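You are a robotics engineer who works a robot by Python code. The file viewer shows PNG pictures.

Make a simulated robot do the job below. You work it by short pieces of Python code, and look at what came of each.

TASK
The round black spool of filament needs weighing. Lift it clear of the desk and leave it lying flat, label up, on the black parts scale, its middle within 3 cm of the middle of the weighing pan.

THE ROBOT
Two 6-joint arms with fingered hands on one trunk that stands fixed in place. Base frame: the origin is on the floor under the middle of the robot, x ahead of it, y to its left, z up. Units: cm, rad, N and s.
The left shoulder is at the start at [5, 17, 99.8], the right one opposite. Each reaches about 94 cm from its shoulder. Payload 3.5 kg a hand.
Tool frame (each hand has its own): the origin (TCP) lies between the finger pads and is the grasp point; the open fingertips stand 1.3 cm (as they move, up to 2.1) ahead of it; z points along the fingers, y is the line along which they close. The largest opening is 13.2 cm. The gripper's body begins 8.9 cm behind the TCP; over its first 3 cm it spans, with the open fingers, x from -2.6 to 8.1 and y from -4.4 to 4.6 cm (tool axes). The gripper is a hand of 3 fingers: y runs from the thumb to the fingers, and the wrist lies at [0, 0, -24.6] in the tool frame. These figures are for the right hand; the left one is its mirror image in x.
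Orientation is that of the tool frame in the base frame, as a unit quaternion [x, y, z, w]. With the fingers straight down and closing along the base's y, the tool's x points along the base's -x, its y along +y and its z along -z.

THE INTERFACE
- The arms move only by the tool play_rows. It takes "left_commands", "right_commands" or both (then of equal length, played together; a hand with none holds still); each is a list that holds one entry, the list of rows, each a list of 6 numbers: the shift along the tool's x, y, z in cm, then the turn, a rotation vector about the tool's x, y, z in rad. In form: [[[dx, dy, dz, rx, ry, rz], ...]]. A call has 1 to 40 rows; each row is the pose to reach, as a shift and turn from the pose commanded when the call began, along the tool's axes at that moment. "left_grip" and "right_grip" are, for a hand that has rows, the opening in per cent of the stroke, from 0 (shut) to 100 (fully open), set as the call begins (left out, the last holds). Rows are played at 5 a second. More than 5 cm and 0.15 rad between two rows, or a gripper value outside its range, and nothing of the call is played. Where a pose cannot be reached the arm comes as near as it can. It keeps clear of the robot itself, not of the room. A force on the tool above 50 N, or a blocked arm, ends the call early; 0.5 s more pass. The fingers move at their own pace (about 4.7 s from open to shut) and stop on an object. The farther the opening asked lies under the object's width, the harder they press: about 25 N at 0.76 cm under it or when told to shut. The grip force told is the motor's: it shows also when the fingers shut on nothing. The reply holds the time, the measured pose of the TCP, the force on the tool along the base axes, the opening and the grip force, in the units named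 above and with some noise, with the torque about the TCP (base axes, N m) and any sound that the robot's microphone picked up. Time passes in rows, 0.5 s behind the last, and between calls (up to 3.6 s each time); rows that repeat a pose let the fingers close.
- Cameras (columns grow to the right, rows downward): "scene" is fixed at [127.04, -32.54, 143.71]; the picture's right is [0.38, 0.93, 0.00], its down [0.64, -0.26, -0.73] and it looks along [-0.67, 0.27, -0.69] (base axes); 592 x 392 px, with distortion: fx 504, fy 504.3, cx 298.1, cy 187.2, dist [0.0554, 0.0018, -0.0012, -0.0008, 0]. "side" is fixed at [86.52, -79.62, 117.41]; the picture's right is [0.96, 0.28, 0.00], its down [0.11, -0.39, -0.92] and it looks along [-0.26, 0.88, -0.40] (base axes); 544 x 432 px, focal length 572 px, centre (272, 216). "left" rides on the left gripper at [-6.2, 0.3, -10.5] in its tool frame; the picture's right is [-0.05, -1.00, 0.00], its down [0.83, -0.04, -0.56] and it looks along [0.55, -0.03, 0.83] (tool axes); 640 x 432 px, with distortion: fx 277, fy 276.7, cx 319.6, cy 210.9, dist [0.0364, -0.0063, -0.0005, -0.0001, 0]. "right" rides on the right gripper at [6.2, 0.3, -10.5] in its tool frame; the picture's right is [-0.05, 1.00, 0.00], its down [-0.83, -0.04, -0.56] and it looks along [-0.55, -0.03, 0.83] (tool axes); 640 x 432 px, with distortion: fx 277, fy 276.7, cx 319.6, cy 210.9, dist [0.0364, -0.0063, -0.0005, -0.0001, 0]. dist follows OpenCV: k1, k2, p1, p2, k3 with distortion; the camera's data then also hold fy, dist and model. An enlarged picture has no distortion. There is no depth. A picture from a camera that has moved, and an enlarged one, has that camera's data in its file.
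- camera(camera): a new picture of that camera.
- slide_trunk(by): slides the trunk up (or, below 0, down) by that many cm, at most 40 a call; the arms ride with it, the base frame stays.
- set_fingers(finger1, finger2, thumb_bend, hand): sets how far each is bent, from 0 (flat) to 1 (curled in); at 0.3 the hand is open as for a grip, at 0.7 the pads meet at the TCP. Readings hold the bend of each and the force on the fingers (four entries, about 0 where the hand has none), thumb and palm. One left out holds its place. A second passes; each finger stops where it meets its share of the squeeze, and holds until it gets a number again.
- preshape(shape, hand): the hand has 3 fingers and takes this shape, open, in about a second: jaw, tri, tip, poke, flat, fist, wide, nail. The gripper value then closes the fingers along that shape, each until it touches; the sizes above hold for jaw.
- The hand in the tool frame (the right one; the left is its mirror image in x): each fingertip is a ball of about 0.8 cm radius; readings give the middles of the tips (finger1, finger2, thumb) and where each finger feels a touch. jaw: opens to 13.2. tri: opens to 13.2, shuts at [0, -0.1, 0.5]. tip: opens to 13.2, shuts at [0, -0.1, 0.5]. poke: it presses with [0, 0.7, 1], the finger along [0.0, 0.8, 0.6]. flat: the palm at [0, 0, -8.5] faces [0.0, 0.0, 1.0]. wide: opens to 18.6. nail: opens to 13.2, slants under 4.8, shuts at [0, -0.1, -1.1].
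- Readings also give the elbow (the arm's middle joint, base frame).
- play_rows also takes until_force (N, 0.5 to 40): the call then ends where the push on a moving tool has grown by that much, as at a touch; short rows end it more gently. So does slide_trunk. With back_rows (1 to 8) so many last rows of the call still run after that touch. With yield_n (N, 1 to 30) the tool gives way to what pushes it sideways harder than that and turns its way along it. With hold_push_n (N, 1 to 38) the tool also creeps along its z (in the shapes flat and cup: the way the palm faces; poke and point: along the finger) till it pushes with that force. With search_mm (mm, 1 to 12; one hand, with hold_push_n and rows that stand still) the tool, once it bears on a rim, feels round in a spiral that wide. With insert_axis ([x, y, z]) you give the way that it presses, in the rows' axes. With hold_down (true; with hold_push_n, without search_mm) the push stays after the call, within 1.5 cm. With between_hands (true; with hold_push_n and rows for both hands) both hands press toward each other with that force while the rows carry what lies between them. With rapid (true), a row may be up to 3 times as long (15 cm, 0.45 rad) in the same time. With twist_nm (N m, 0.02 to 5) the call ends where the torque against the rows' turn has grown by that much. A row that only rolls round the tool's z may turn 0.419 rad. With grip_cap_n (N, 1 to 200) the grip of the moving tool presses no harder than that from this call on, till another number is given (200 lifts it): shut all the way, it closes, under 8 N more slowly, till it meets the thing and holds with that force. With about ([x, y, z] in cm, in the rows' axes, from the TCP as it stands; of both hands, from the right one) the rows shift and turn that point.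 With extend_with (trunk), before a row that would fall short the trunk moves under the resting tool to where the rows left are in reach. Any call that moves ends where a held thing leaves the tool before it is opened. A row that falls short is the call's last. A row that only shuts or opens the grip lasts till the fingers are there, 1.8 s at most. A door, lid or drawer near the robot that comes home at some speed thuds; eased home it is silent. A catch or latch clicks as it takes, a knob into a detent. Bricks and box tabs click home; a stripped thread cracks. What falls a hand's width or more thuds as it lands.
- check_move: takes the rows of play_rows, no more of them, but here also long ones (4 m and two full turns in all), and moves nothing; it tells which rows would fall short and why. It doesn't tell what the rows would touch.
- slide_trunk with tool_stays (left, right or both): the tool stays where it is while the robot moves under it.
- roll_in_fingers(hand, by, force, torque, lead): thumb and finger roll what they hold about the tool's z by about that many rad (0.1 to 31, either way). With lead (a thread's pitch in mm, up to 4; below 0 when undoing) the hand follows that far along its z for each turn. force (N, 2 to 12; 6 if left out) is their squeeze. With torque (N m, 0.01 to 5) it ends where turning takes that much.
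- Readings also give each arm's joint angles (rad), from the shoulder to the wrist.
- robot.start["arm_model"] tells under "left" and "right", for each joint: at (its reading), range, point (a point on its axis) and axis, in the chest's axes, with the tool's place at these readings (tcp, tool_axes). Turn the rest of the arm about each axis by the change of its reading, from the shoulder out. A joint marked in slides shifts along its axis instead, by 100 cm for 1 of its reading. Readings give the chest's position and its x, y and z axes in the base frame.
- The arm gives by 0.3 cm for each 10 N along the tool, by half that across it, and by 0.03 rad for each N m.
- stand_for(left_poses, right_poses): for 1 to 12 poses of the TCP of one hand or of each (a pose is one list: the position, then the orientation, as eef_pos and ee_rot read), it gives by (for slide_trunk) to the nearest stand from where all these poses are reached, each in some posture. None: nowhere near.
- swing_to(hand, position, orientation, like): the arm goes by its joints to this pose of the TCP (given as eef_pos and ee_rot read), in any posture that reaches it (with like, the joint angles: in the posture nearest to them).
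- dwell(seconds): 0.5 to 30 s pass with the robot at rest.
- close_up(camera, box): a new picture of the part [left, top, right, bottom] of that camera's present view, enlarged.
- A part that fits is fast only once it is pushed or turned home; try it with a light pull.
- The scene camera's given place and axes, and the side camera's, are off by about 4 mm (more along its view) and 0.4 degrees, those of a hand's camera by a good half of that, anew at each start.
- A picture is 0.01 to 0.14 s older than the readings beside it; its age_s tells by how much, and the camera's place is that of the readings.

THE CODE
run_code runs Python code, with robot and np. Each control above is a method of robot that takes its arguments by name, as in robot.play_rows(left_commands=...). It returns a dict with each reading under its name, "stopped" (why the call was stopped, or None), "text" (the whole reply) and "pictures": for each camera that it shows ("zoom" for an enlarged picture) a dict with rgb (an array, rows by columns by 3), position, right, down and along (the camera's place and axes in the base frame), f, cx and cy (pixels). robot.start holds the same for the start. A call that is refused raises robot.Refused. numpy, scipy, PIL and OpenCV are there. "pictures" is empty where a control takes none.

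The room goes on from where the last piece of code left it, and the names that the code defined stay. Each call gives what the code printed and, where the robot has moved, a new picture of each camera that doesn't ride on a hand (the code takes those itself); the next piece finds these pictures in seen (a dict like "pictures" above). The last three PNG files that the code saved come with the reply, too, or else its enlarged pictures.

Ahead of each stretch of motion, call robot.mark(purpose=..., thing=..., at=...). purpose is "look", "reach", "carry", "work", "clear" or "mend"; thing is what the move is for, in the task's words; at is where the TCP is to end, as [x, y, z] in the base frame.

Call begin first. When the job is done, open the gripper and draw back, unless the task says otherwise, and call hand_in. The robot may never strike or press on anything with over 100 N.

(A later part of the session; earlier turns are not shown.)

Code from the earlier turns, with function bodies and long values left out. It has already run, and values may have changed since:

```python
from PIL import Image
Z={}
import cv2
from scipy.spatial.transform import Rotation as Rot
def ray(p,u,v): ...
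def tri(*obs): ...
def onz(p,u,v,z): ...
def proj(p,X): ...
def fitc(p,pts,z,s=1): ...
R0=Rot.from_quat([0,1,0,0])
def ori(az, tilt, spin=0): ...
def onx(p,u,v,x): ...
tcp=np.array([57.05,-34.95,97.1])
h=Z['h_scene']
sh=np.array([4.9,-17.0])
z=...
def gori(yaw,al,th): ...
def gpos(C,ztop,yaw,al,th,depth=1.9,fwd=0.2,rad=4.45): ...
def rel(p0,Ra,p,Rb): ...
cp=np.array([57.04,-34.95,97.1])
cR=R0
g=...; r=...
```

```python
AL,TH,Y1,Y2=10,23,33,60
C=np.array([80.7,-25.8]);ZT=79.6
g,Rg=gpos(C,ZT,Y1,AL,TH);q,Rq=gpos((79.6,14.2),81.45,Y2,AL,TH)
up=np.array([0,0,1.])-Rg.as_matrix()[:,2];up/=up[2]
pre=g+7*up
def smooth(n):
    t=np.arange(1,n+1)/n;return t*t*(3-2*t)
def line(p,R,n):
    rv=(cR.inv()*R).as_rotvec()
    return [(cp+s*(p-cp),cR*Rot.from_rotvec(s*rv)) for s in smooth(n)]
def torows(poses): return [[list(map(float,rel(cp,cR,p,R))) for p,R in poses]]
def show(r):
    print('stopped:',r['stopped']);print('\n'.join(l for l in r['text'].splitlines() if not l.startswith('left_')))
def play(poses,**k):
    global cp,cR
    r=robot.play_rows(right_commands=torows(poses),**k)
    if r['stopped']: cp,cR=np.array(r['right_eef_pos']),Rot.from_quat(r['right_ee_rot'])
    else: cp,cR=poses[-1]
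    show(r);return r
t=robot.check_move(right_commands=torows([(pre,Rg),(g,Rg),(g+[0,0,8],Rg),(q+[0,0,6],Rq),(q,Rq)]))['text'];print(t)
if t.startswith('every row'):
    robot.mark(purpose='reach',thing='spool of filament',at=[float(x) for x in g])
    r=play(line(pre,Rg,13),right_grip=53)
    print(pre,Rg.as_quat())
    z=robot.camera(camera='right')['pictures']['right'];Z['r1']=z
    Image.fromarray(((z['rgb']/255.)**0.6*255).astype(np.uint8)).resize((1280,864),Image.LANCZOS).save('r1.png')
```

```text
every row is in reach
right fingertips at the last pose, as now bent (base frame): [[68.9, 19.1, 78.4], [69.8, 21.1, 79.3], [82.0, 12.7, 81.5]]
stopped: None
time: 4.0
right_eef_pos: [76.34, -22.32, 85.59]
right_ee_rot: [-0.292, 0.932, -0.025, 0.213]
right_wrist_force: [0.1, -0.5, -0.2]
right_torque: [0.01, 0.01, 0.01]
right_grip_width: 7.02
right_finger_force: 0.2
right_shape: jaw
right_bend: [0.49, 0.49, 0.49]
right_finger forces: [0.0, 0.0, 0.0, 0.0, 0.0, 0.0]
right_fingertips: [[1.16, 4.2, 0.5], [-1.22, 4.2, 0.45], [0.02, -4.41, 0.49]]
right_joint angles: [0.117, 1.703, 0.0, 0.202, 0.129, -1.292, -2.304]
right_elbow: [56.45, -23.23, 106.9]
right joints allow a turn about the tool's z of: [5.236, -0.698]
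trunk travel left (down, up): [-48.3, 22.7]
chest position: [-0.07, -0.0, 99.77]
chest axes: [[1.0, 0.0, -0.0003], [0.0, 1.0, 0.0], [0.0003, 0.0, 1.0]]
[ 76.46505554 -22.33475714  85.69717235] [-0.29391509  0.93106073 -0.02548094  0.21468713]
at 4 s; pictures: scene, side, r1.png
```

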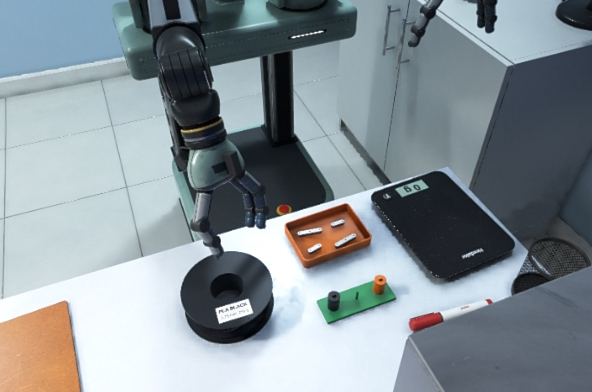

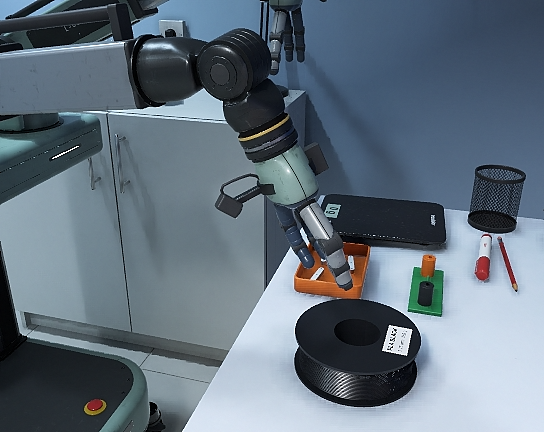

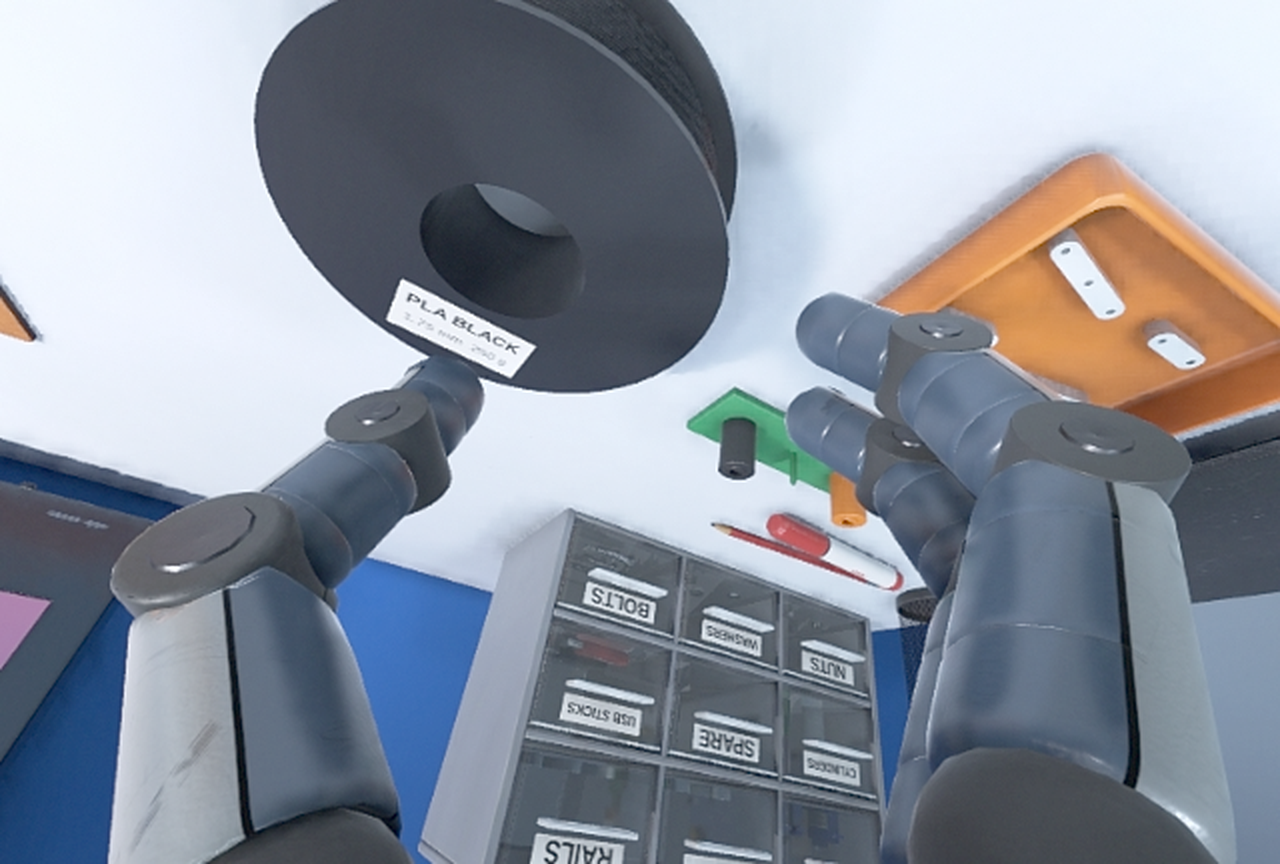

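```python
z=Z['r1']
for zt in [79.3,79.5,79.7]:
    print(zt,fitc(z,[(255,120),(290,255),(580,393),(700,335),(727,250),(640,110),(530,15),(300,20)],zt,2),fitc(z,[(421,228),(478,183),(560,220),(585,275),(530,318),(450,285)],zt,2))
c=Z['sp_r']
for w,s in [((247,336),(402,279)),((380,335),(537,347)),((370,380),(511,377)),((241,381),(386,320))]:
    print(tri((c,*w),(z,s[0]/2,s[1]/2)))
Rm=Rot.from_quat(r['right_ee_rot']);tips=np.array(r['right_eef_pos'])+Rm.apply(r['right_fingertips']);print(tips)
for cam,box in [('scene',[170,180,300,310]),('side',[270,215,400,360])]:
    zz=robot.close_up(camera=cam,box=box)['pictures']['zoom']
    im=cv2.resize(((zz['rgb']/255.)**0.6*255).astype(np.uint8),None,fx=2,fy=2,interpolation=cv2.INTER_CUBIC)
    for X in tips:
        u,v=proj(zz,X)[0]*2;rad=0.8*zz['f']*2/((X-zz['position'])@zz['along'])
        cv2.circle(im,(int(u),int(v)),int(rad),(255,0,0),1)
    Image.fromarray(im).save('t_'+cam+'.png')
im=cv2.resize(((z['rgb']/255.)**0.6*255).astype(np.uint8),None,fx=2,fy=2,interpolation=cv2.INTER_CUBIC)
for X in tips:
    u,v=proj(z,X)[0]*2;rad=0.8*z['f']*2/((X-z['position'])@z['along'])
    cv2.circle(im,(int(u),int(v)),int(rad),(255,0,0),1)
Image.fromarray(im).save('t_r.png')
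```

```text
79.3 (array([ 81.6 , -25.95,   7.28]), np.float64(0.26)) (array([ 81.28, -25.78,   2.67]), np.float64(0.02))
79.5 (array([ 81.39, -25.95,   7.18]), np.float64(0.25)) (array([ 81.08, -25.79,   2.63]), np.float64(0.02))
79.7 (array([ 81.17, -25.96,   7.07]), np.float64(0.25)) (array([ 80.87, -25.8 ,   2.59]), np.float64(0.02))
(array([ 84.84, -28.6 ,  78.91]), [0.1, 0.1])
(array([ 86.03, -23.14,  78.15]), [0.15, 0.15])
(array([ 87.65, -23.54,  79.  ]), [0.14, 0.14])
(array([ 87.19, -28.74,  79.2 ]), [0.13, 0.13])
[[ 73.44740051 -19.4464562   83.9740748 ]
 [ 75.18493002 -18.12943795  84.92977043]
 [ 78.88057073 -25.94534711  85.89159361]]
at 4 s; pictures: t_scene.png, t_side.png, t_r.png
```

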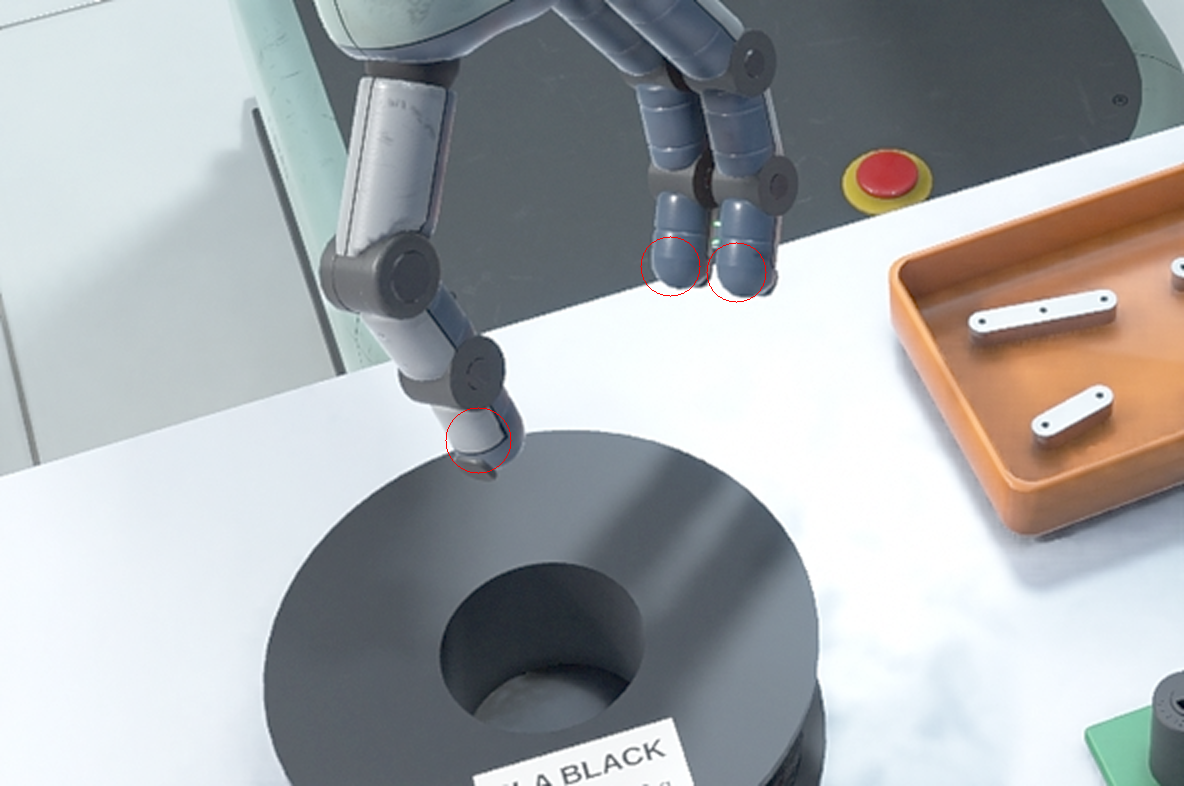

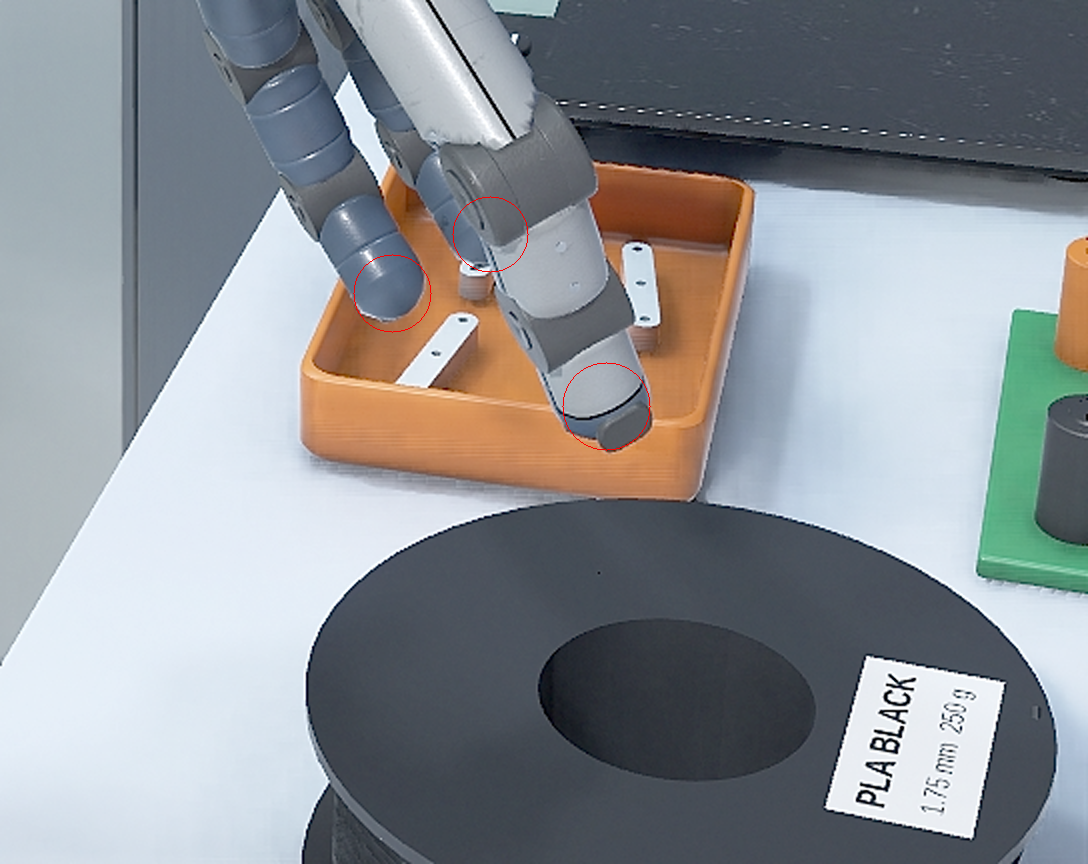

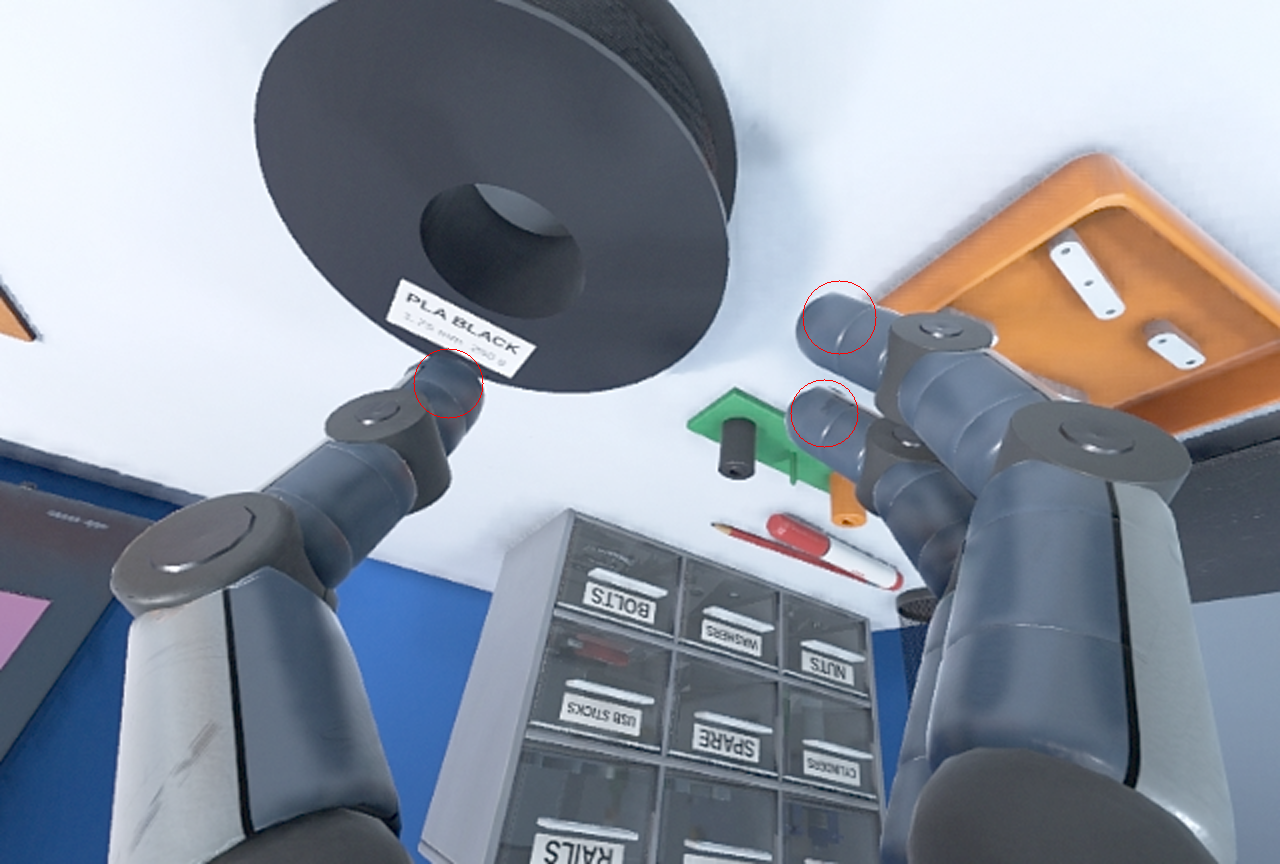

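```python
def gpos(C,ztop,yaw,al,th,depth=1.8,fwd=0.1,rad=4.45):
    R=gori(yaw,al,th);a=np.radians(yaw)
    er=np.array([-np.sin(a),np.cos(a),0]);ef=np.array([np.cos(a),np.sin(a),0])
    mid=np.r_[C,ztop-depth]+rad*er+fwd*ef
    return mid-R.apply([0,-0.1,0.5]),R
ZT=79.5;C=np.array([80.8,-25.8])
g,Rg=gpos(C,ZT,Y1,AL,TH)
print(g, g+Rg.apply(r['right_fingertips']))
def snap(tag,boxes):
    z=robot.camera(camera='right')['pictures']['right'];Z[tag+'_r']=z
    Image.fromarray(((z['rgb']/255.)**0.6*255).astype(np.uint8)).resize((1280,864),Image.LANCZOS).save(tag+'_r.png')
    for cam,box in boxes:
        zz=robot.close_up(camera=cam,box=box)['pictures']['zoom'];Z[tag+'_'+cam]=zz
        Image.fromarray(cv2.resize(((zz['rgb']/255.)**0.6*255).astype(np.uint8),None,fx=2,fy=2,interpolation=cv2.INTER_CUBIC)).save(tag+'_'+cam+'.png')
robot.mark(purpose='reach',thing='spool of filament',at=[float(x) for x in g])
r=play(line(g,Rg,8))
if not r['stopped'] and np.linalg.norm(r['right_wrist_force'])<3 and max(r['right_finger forces'])<1.5:
    r=play([(g,Rg)],right_grip=0,grip_cap_n=25)
snap('g',[('scene',[165,220,295,355]),('side',[275,265,430,420])])
```

```text
[ 78.19921089 -21.97023463  78.13589534] [[ 75.30120077 -19.10952207  76.50695058]
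 [ 77.02987433 -17.78483304  77.46808881]
 [ 80.75310694 -25.58515969  78.44979295]]
stopped: None
time: 6.0
right_eef_pos: [78.24, -22.07, 78.0]
right_ee_rot: [-0.292, 0.932, -0.025, 0.212]
right_wrist_force: [0.1, 0.1, -0.1]
right_torque: [-0.01, -0.02, -0.04]
right_grip_width: 7.02
right_finger_force: 0.0
right_shape: jaw
right_bend: [0.49, 0.49, 0.49]
right_finger forces: [0.0, 0.0, 0.1, 0.0, 0.0, 0.0]
right_fingertips: [[1.16, 4.2, 0.5], [-1.22, 4.2, 0.45], [0.02, -4.41, 0.49]]
right_joint angles: [0.11, 1.583, 0.0, 0.215, 0.133, -1.171, -2.314]
right_elbow: [58.03, -22.88, 100.24]
right joints allow a turn about the tool's z of: [5.236, -0.698]
trunk travel left (down, up): [-48.3, 22.7]
chest position: [-0.07, -0.0, 99.77]
chest axes: [[1.0, 0.0, -0.0003], [0.0, 1.0, 0.0], [0.0003, 0.0, 1.0]]
stopped: None
time: 7.9
right_eef_pos: [78.21, -22.01, 78.14]
right_ee_rot: [-0.291, 0.933, -0.025, 0.211]
right_wrist_force: [1.3, 0.1, 0.1]
right_mean force: [0.22, 0.07, 0.14]
right_torque: [0.1, 0.08, 0.01]
right_grip_width: 3.65
right_finger_force: 25.2
right_shape: jaw
right_bend: [0.59, 0.59, 0.6]
right_finger forces: [11.6, 12.0, 0.0, 0.0, 23.8, 0.0]
right_fingertips: [[1.13, 2.73, 0.37], [-1.2, 2.63, 0.55], [0.01, -2.47, 0.36]]
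right_touch: [[1.08, 2.25, 0.61], [-0.96, 2.27, 0.56], [0.03, -1.99, 0.27]]
right_joint angles: [0.112, 1.583, 0.0, 0.215, 0.134, -1.173, -2.314]
right_elbow: [58.09, -22.89, 100.28]
right joints allow a turn about the tool's z of: [5.236, -0.698]
trunk travel left (down, up): [-48.3, 22.7]
chest position: [-0.05, -0.0, 99.77]
chest axes: [[1.0, 0.0, -0.0005], [0.0, 1.0, 0.0], [0.0005, 0.0, 1.0]]
at 8 s; pictures: scene, side, g_r.png, g_scene.png, g_side.png
```

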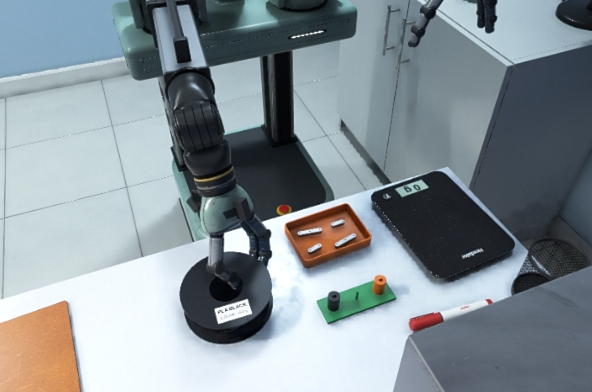

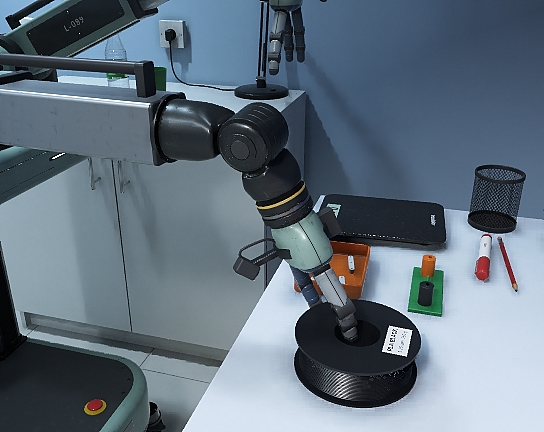

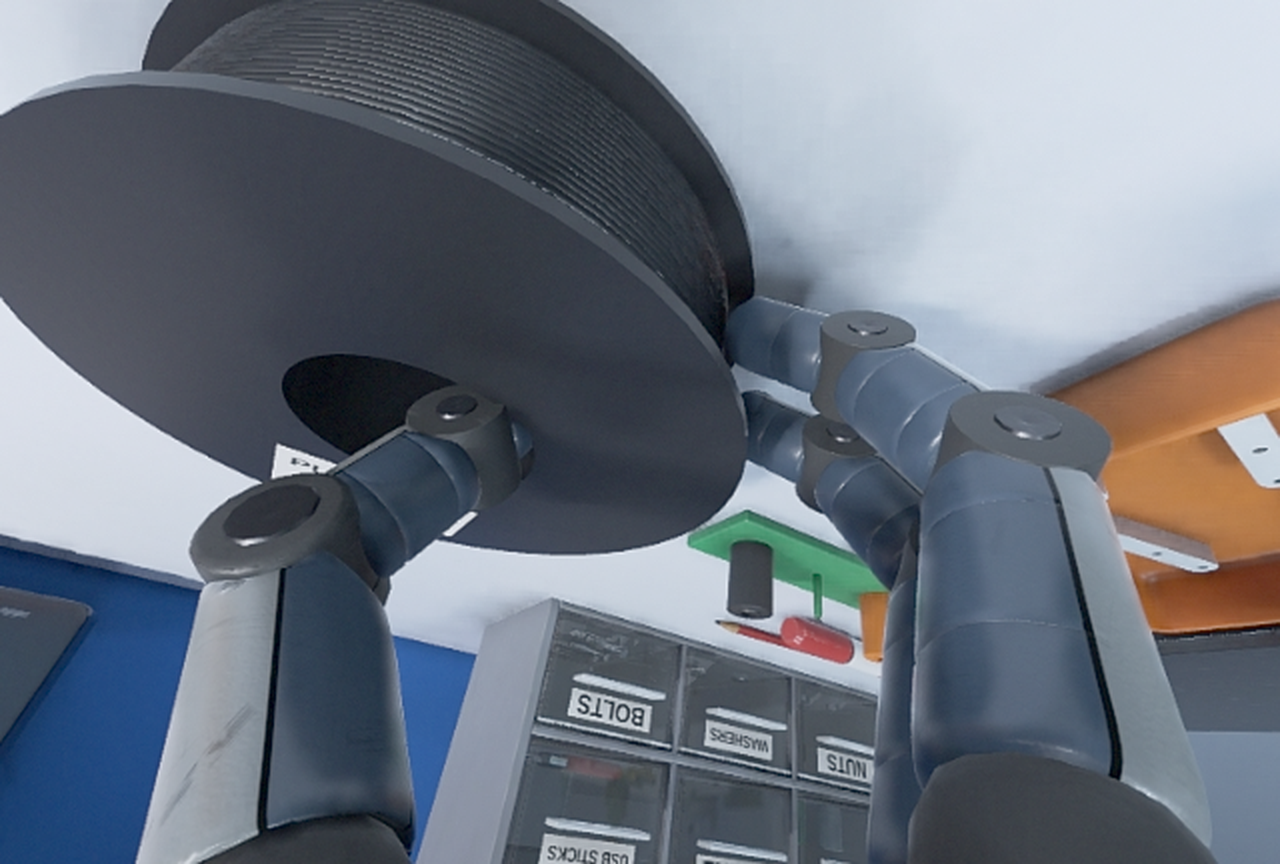

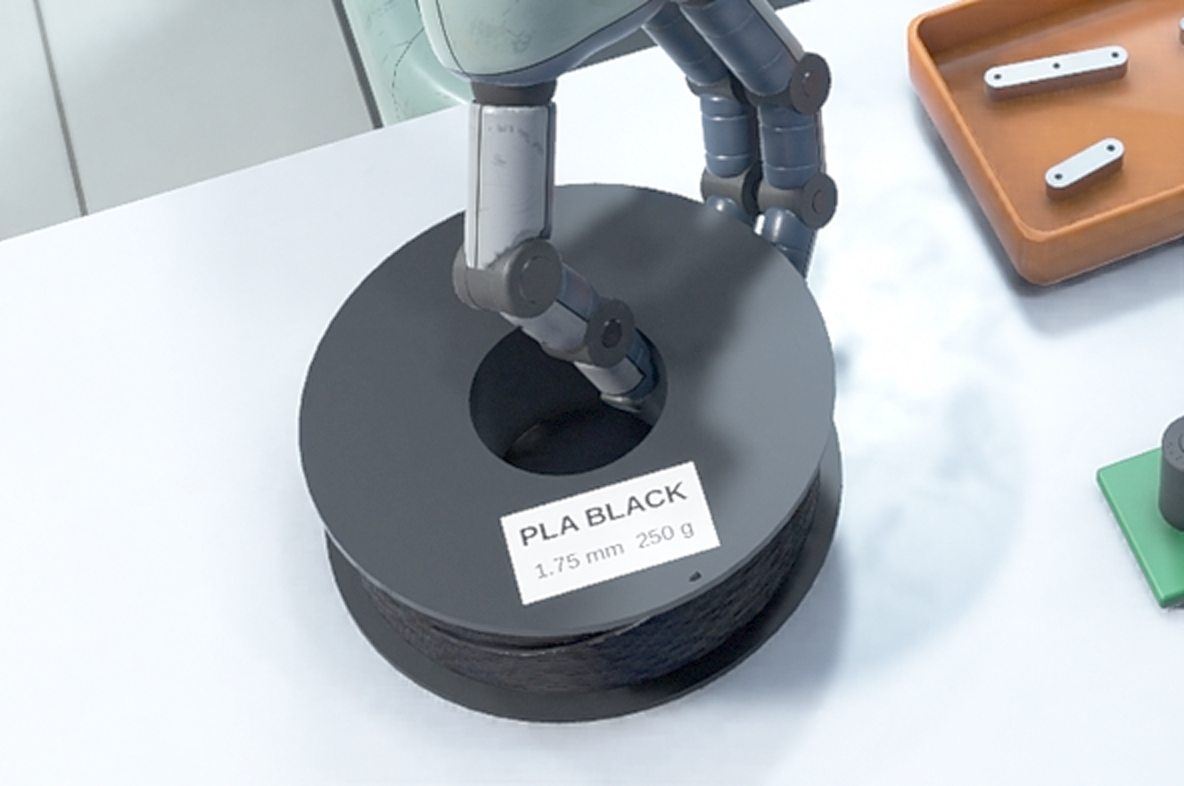

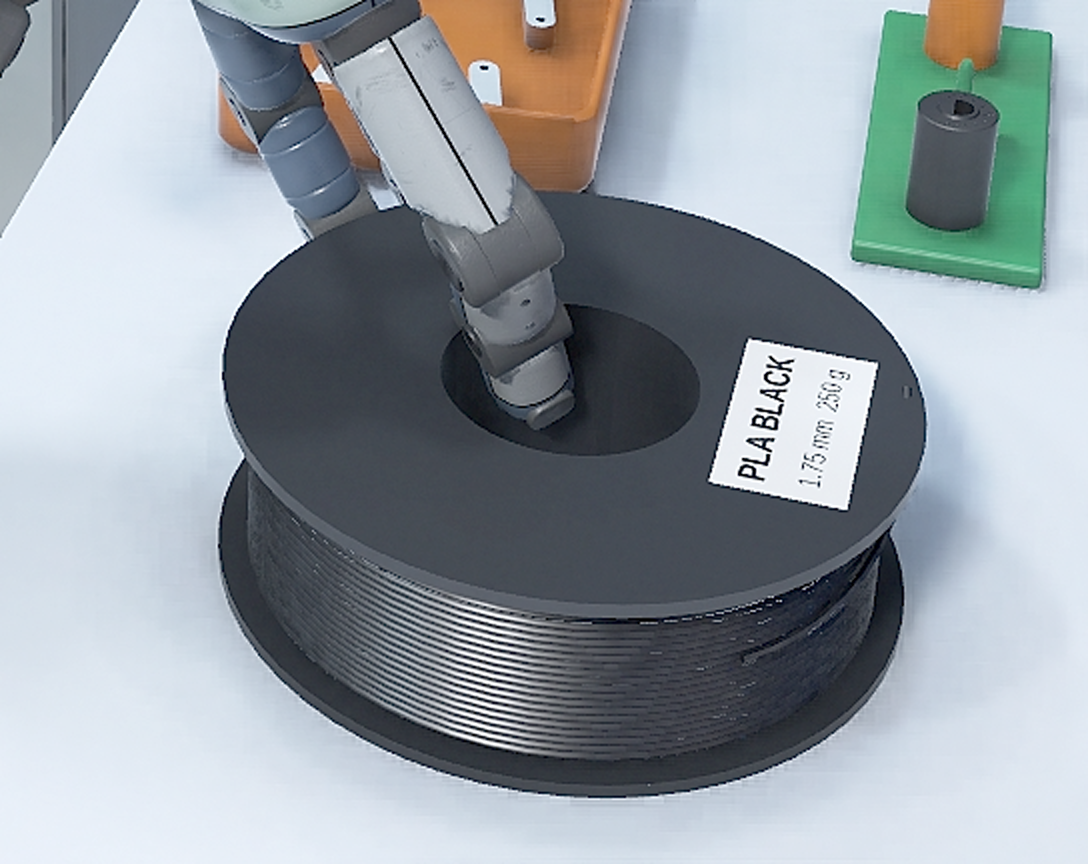

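```python
T=np.array([79.7,14.2])
q,Rq=gpos(T,ZT+1.87,Y2,AL,TH)
robot.mark(purpose='carry',thing='spool of filament',at=[float(x) for x in q])
r=play(line(g+[0,0.5,7.5],Rg,7))
snap('l',[('scene',[150,180,300,345]),('side',[275,200,440,400])])
print(q,robot.check_move(right_commands=torows([(q+[0,0,5],Rq),(q-[0,0,0.7],Rq)]))['text'])
```

```text
stopped: None
time: 9.8
right_eef_pos: [78.24, -21.53, 85.55]
right_ee_rot: [-0.296, 0.931, -0.023, 0.214]
right_wrist_force: [-0.4, 0.5, -3.4]
right_torque: [0.13, 0.1, -0.03]
right_grip_width: 3.64
right_finger_force: 25.3
right_shape: jaw
right_bend: [0.59, 0.59, 0.6]
right_finger forces: [11.5, 12.4, 0.0, 0.0, 23.8, 0.0]
right_fingertips: [[1.13, 2.73, 0.37], [-1.2, 2.63, 0.55], [0.01, -2.47, 0.36]]
right_touch: [[1.14, 2.18, 0.58], [-0.97, 2.16, 0.55], [-0.01, -2.01, 0.31]]
right_joint angles: [0.103, 1.7, 0.0, 0.22, 0.131, -1.286, -2.299]
right_elbow: [58.32, -22.46, 106.73]
right joints allow a turn about the tool's z of: [5.236, -0.698]
trunk travel left (down, up): [-48.3, 22.7]
chest position: [-0.04, -0.01, 99.77]
chest axes: [[1.0, 0.0, -0.0006], [0.0, 1.0, 0.0001], [0.0006, -0.0001, 1.0]]
[75.64400284 16.43161238 80.00589534] every row is in reach
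right fingertips at the last pose, as now bent (base frame): [[73.1, 16.9, 78.0], [74.1, 18.8, 78.9], [77.9, 15.3, 79.4]]
at 10 s; pictures: scene, side, l_r.png, l_scene.png, l_side.png
```

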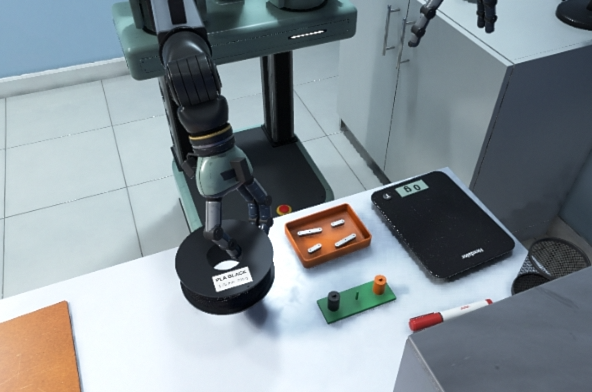

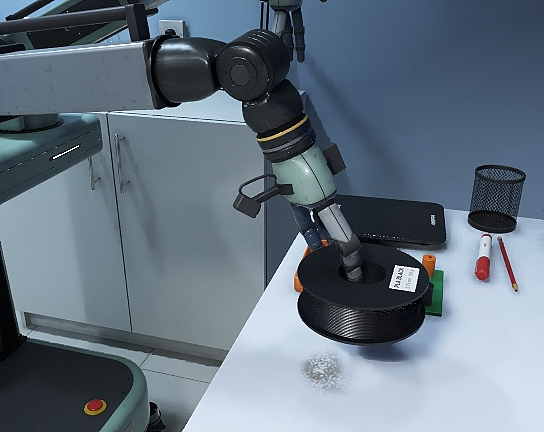

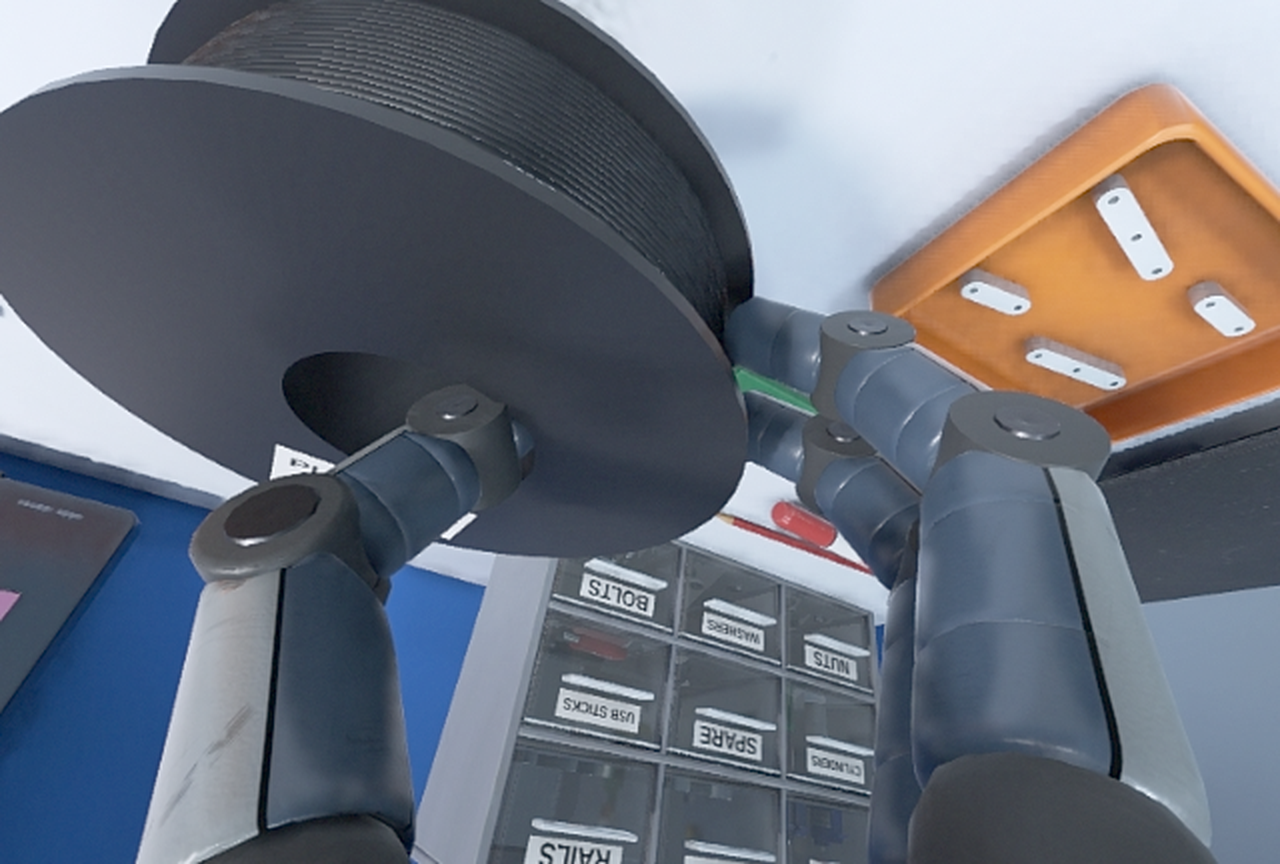

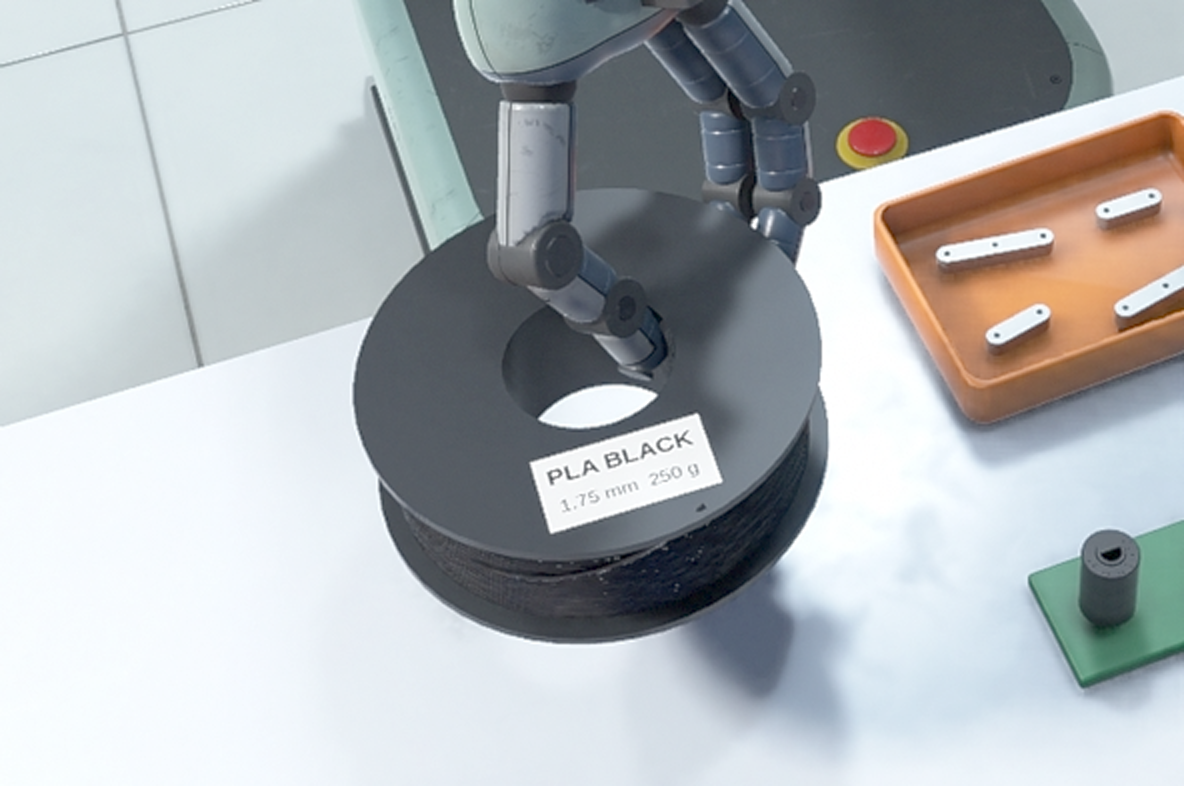

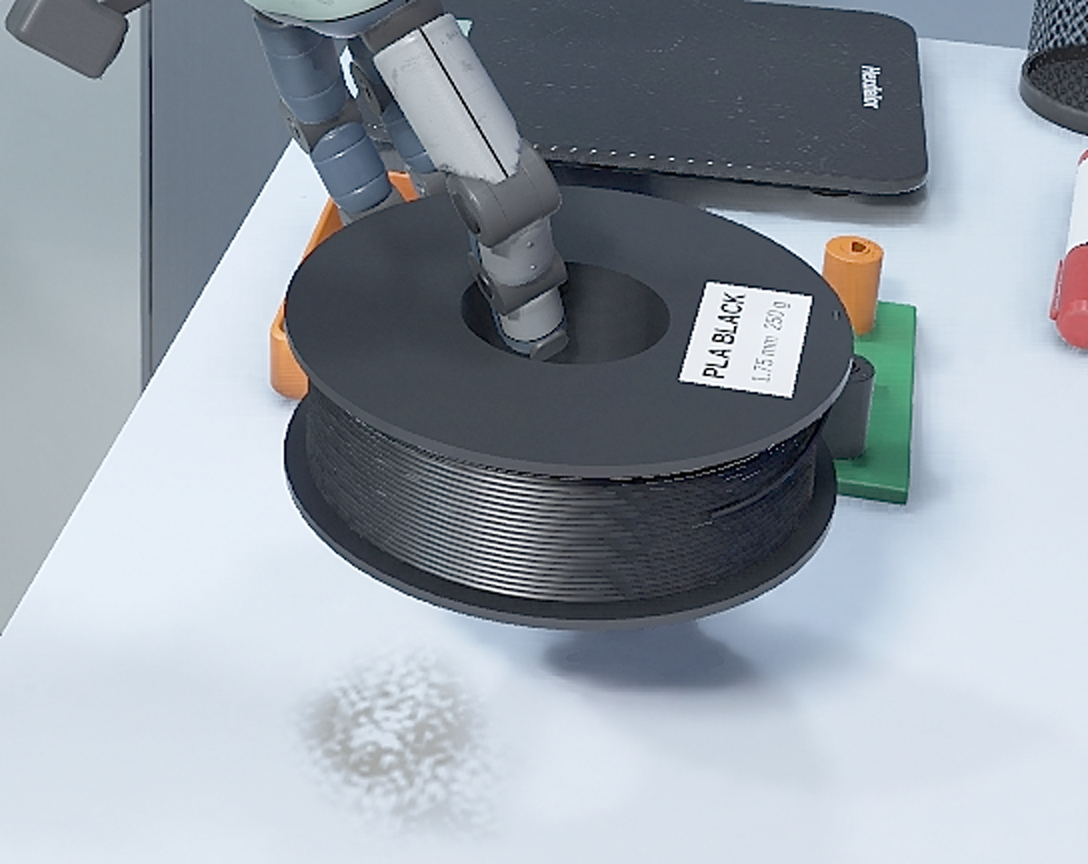

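```python
n=18;poses=[];rv=(cR.inv()*Rq).as_rotvec();end=q+[0,0,1.3]
ss=lambda t:(lambda u:u*u*(3-2*u))(np.clip(t,0,1))
for i in range(1,n+1):
    s=ss(i/16);h=ss((i-10)/8)
    p=cp+s*(end-cp);p[2]=cp[2]+h*(end[2]-cp[2])
    poses.append((p,cR*Rot.from_rotvec(s*rv)))
t=robot.check_move(right_commands=torows(poses))['text'];print(t)
if t.startswith('every row'):
    robot.mark(purpose='carry',thing='spool of filament',at=[float(x) for x in q])
    r=play(poses)
    snap('c',[('scene',[360,140,530,290]),('side',[300,140,460,270])])
```

```text
every row is in reach
right fingertips at the last pose, as now bent (base frame): [[73.1, 16.9, 79.9], [74.1, 18.8, 80.9], [77.9, 15.3, 81.4]]
stopped: None
time: 13.8
right_eef_pos: [75.76, 16.4, 81.4]
right_ee_rot: [-0.502, 0.837, 0.024, 0.214]
right_wrist_force: [-0.4, 0.1, -3.1]
right_torque: [0.08, 0.14, -0.06]
right_grip_width: 3.61
right_finger_force: 25.6
right_shape: jaw
right_bend: [0.59, 0.59, 0.6]
right_finger forces: [11.5, 12.2, 0.0, 0.0, 23.8, 0.0]
right_fingertips: [[1.13, 2.73, 0.37], [-1.2, 2.63, 0.55], [0.01, -2.47, 0.36]]
right_touch: [[1.06, 2.24, 0.61], [-0.96, 2.23, 0.43], [-0.05, -2.03, 0.28]]
right_joint angles: [-0.408, 1.628, 0.0, 0.262, 0.11, -1.208, -2.262]
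right_elbow: [58.19, 6.03, 102.93]
right joints allow a turn about the tool's z of: [5.236, -0.698]
trunk travel left (down, up): [-48.3, 22.7]
chest position: [0.1, 0.09, 99.81]
chest axes: [[1.0, 0.0, -0.0006], [0.0, 1.0, -0.0005], [0.0006, 0.0005, 1.0]]
at 14 s; pictures: scene, side, c_r.png, c_scene.png, c_side.png
```

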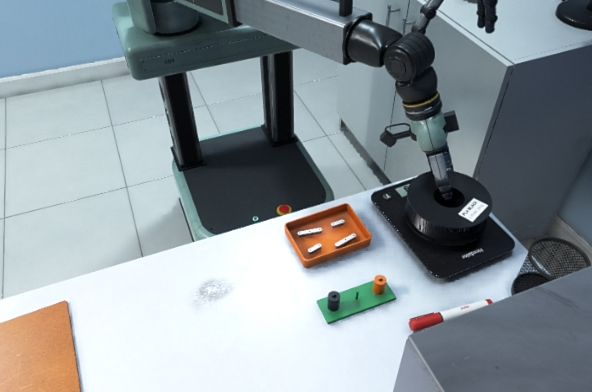

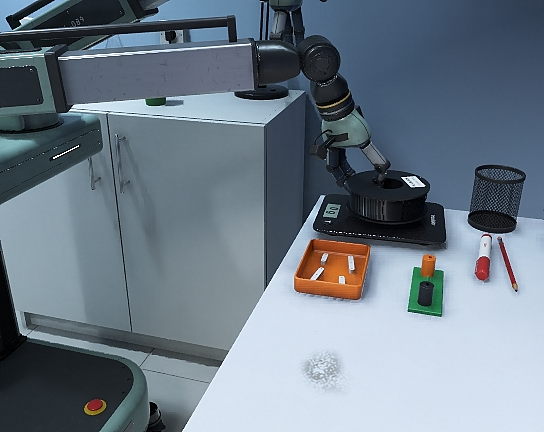

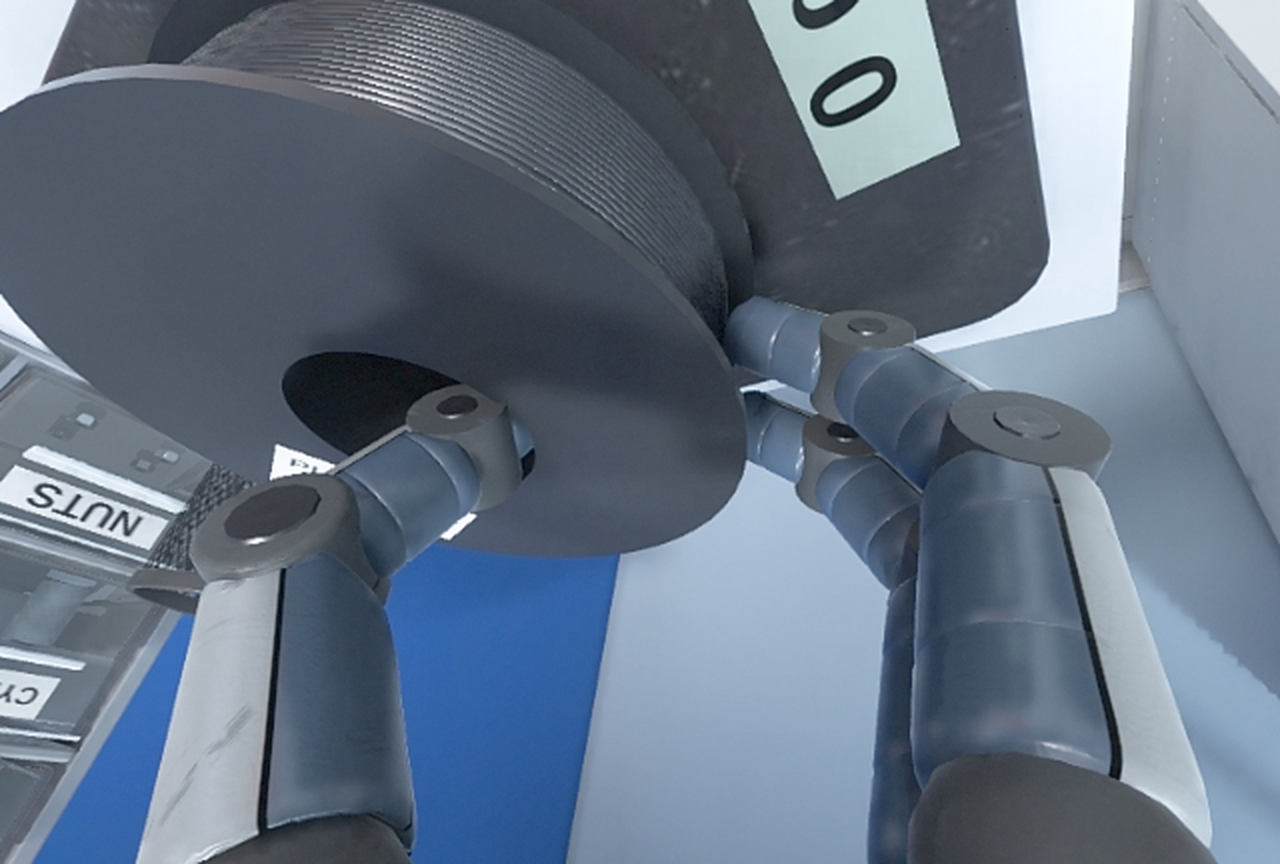

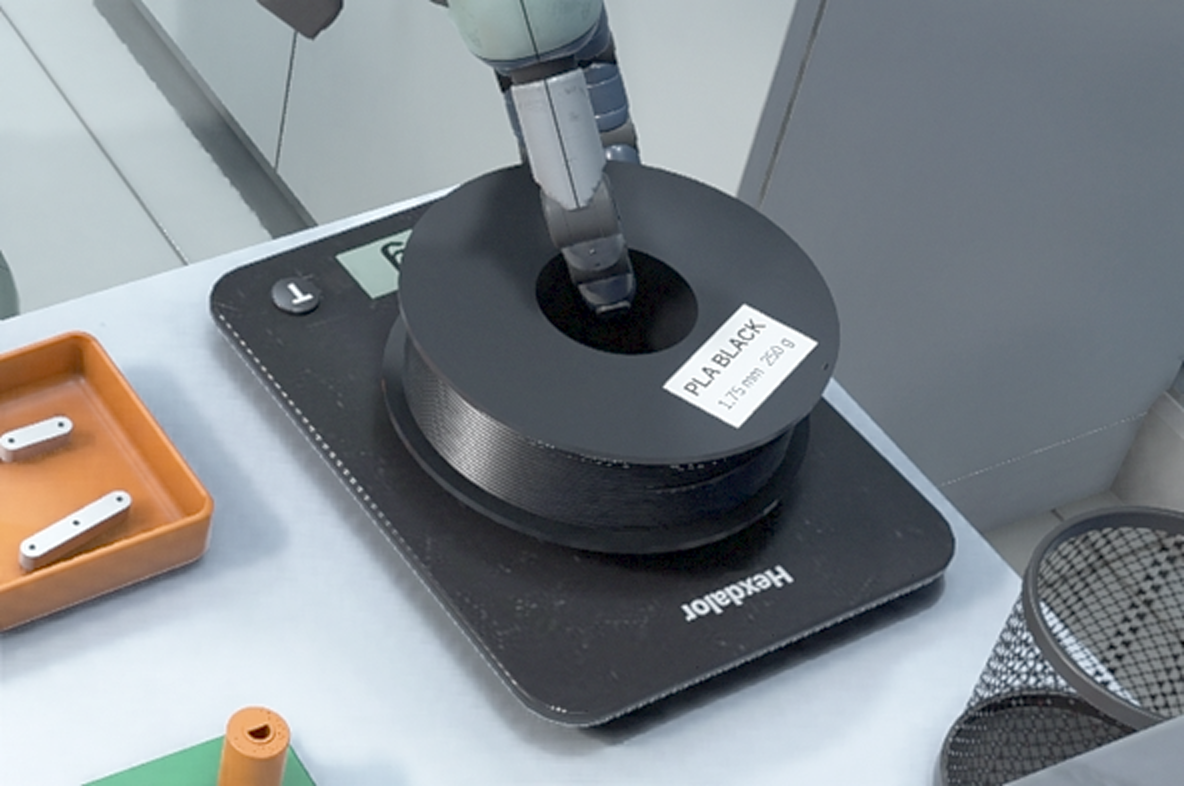

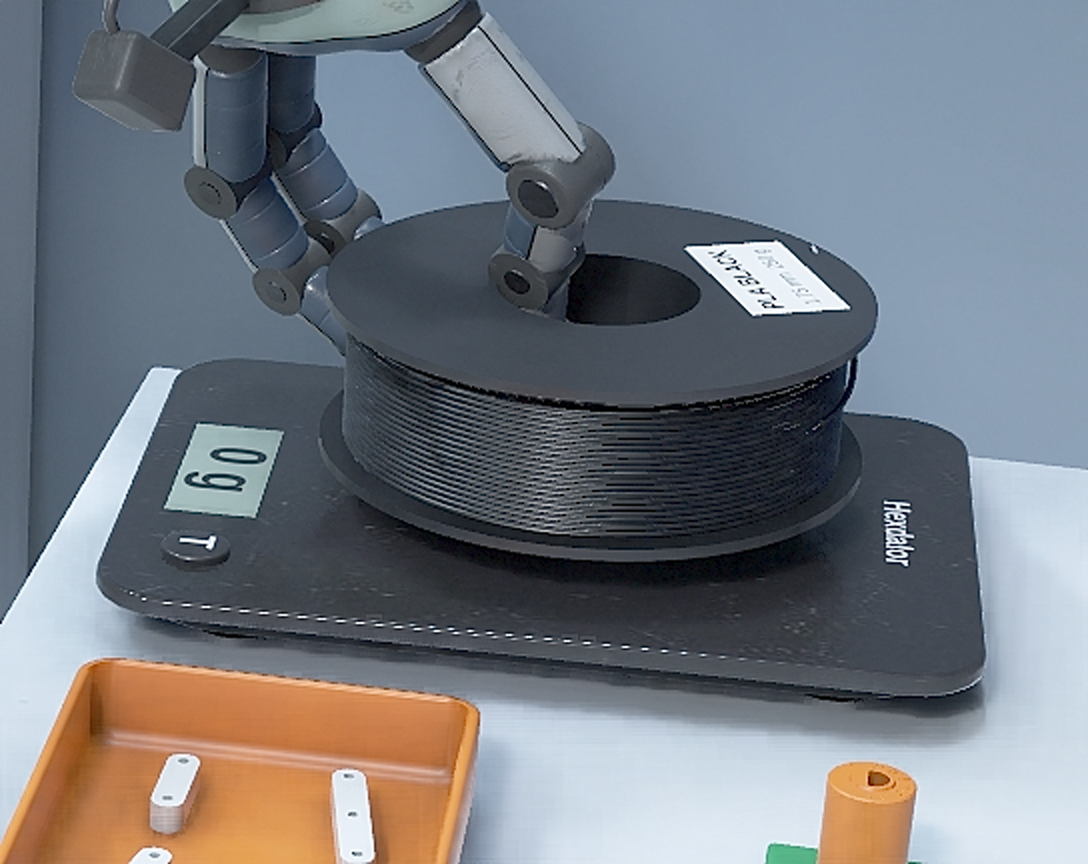

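```python
a,b=Z['c_scene'],Z['c_side']
L=[tri((a,s[0]/2,s[1]/2),(b,t[0]/2,t[1]/2)) for s,t in [((663,388),(750,316)),((747,304),(685,246)),((817,343),(778,241)),((736,428),(851,310))]]
print(L);zt=np.mean([x[0][2] for x in L])
cc=fitc(a,[(399,280),(470,182),(720,190),(839,335),(780,432),(660,458),(480,405)],zt,2)
print(zt,cc,fitc(b,[(328,280),(450,207),(700,209),(878,310),(620,402),(420,362),(810,372)],zt,2))
if np.linalg.norm(cc[0][:2]-[79.7,14.4])<0.8:
    robot.mark(purpose='carry',thing='spool of filament',at=[float(x) for x in q])
    r=play([(cp-[0,0,d],cR) for d in [0.4,0.75,1.0,1.2,1.35,1.5,1.65,1.8,1.95]],until_force=3.5)
    snap('d',[('side',[300,140,460,270])])
```

```text
[(array([83.35, 13.73, 82.88]), [0.03, 0.03]), (array([81.3 , 18.41, 82.96]), [0.0, 0.0]), (array([83.66, 19.38, 83.01]), [0.01, 0.01]), (array([85.77, 14.73, 82.97]), [0.01, 0.01])]
82.95499999999998 (array([79.53, 14.59,  7.02]), np.float64(0.12)) (array([79.47, 14.31,  7.22]), np.float64(0.4))
stopped: stopped in row 9 (right hand): the force on the tool changed by as much as was asked; the commanded pose now lies on the row's line, as far along as the tool got
time: 16.0
right_eef_pos: [75.73, 16.23, 79.92]
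right_ee_rot: [-0.502, 0.838, 0.025, 0.213]
right_wrist_force: [0.2, 0.2, -1.4]
right_torque: [0.08, 0.18, -0.04]
right_grip_width: 3.61
right_finger_force: 25.1
right_shape: jaw
right_bend: [0.59, 0.59, 0.6]
right_finger forces: [12.3, 12.2, 0.0, 0.0, 24.6, 0.1]
right_fingertips: [[1.13, 2.73, 0.37], [-1.2, 2.63, 0.55], [0.01, -2.47, 0.36]]
right_touch: [[1.06, 2.2, 0.6], [-1.0, 2.19, 0.5], [-0.03, -2.03, 0.22]]
right_joint angles: [-0.408, 1.607, 0.0, 0.262, 0.11, -1.189, -2.262]
right_elbow: [58.3, 5.86, 101.81]
right joints allow a turn about the tool's z of: [5.236, -0.698]
trunk travel left (down, up): [-48.3, 22.7]
chest position: [0.08, 0.08, 99.81]
chest axes: [[1.0, 0.0, -0.0004], [0.0, 1.0, -0.0004], [0.0004, 0.0004, 1.0]]
stopped in row 9 (right hand): the force on the tool changed by as much as was asked; the commanded pose now lies on the row's line, as far along as the tool got
at 16 s; pictures: scene, side, d_r.png, d_side.png
```

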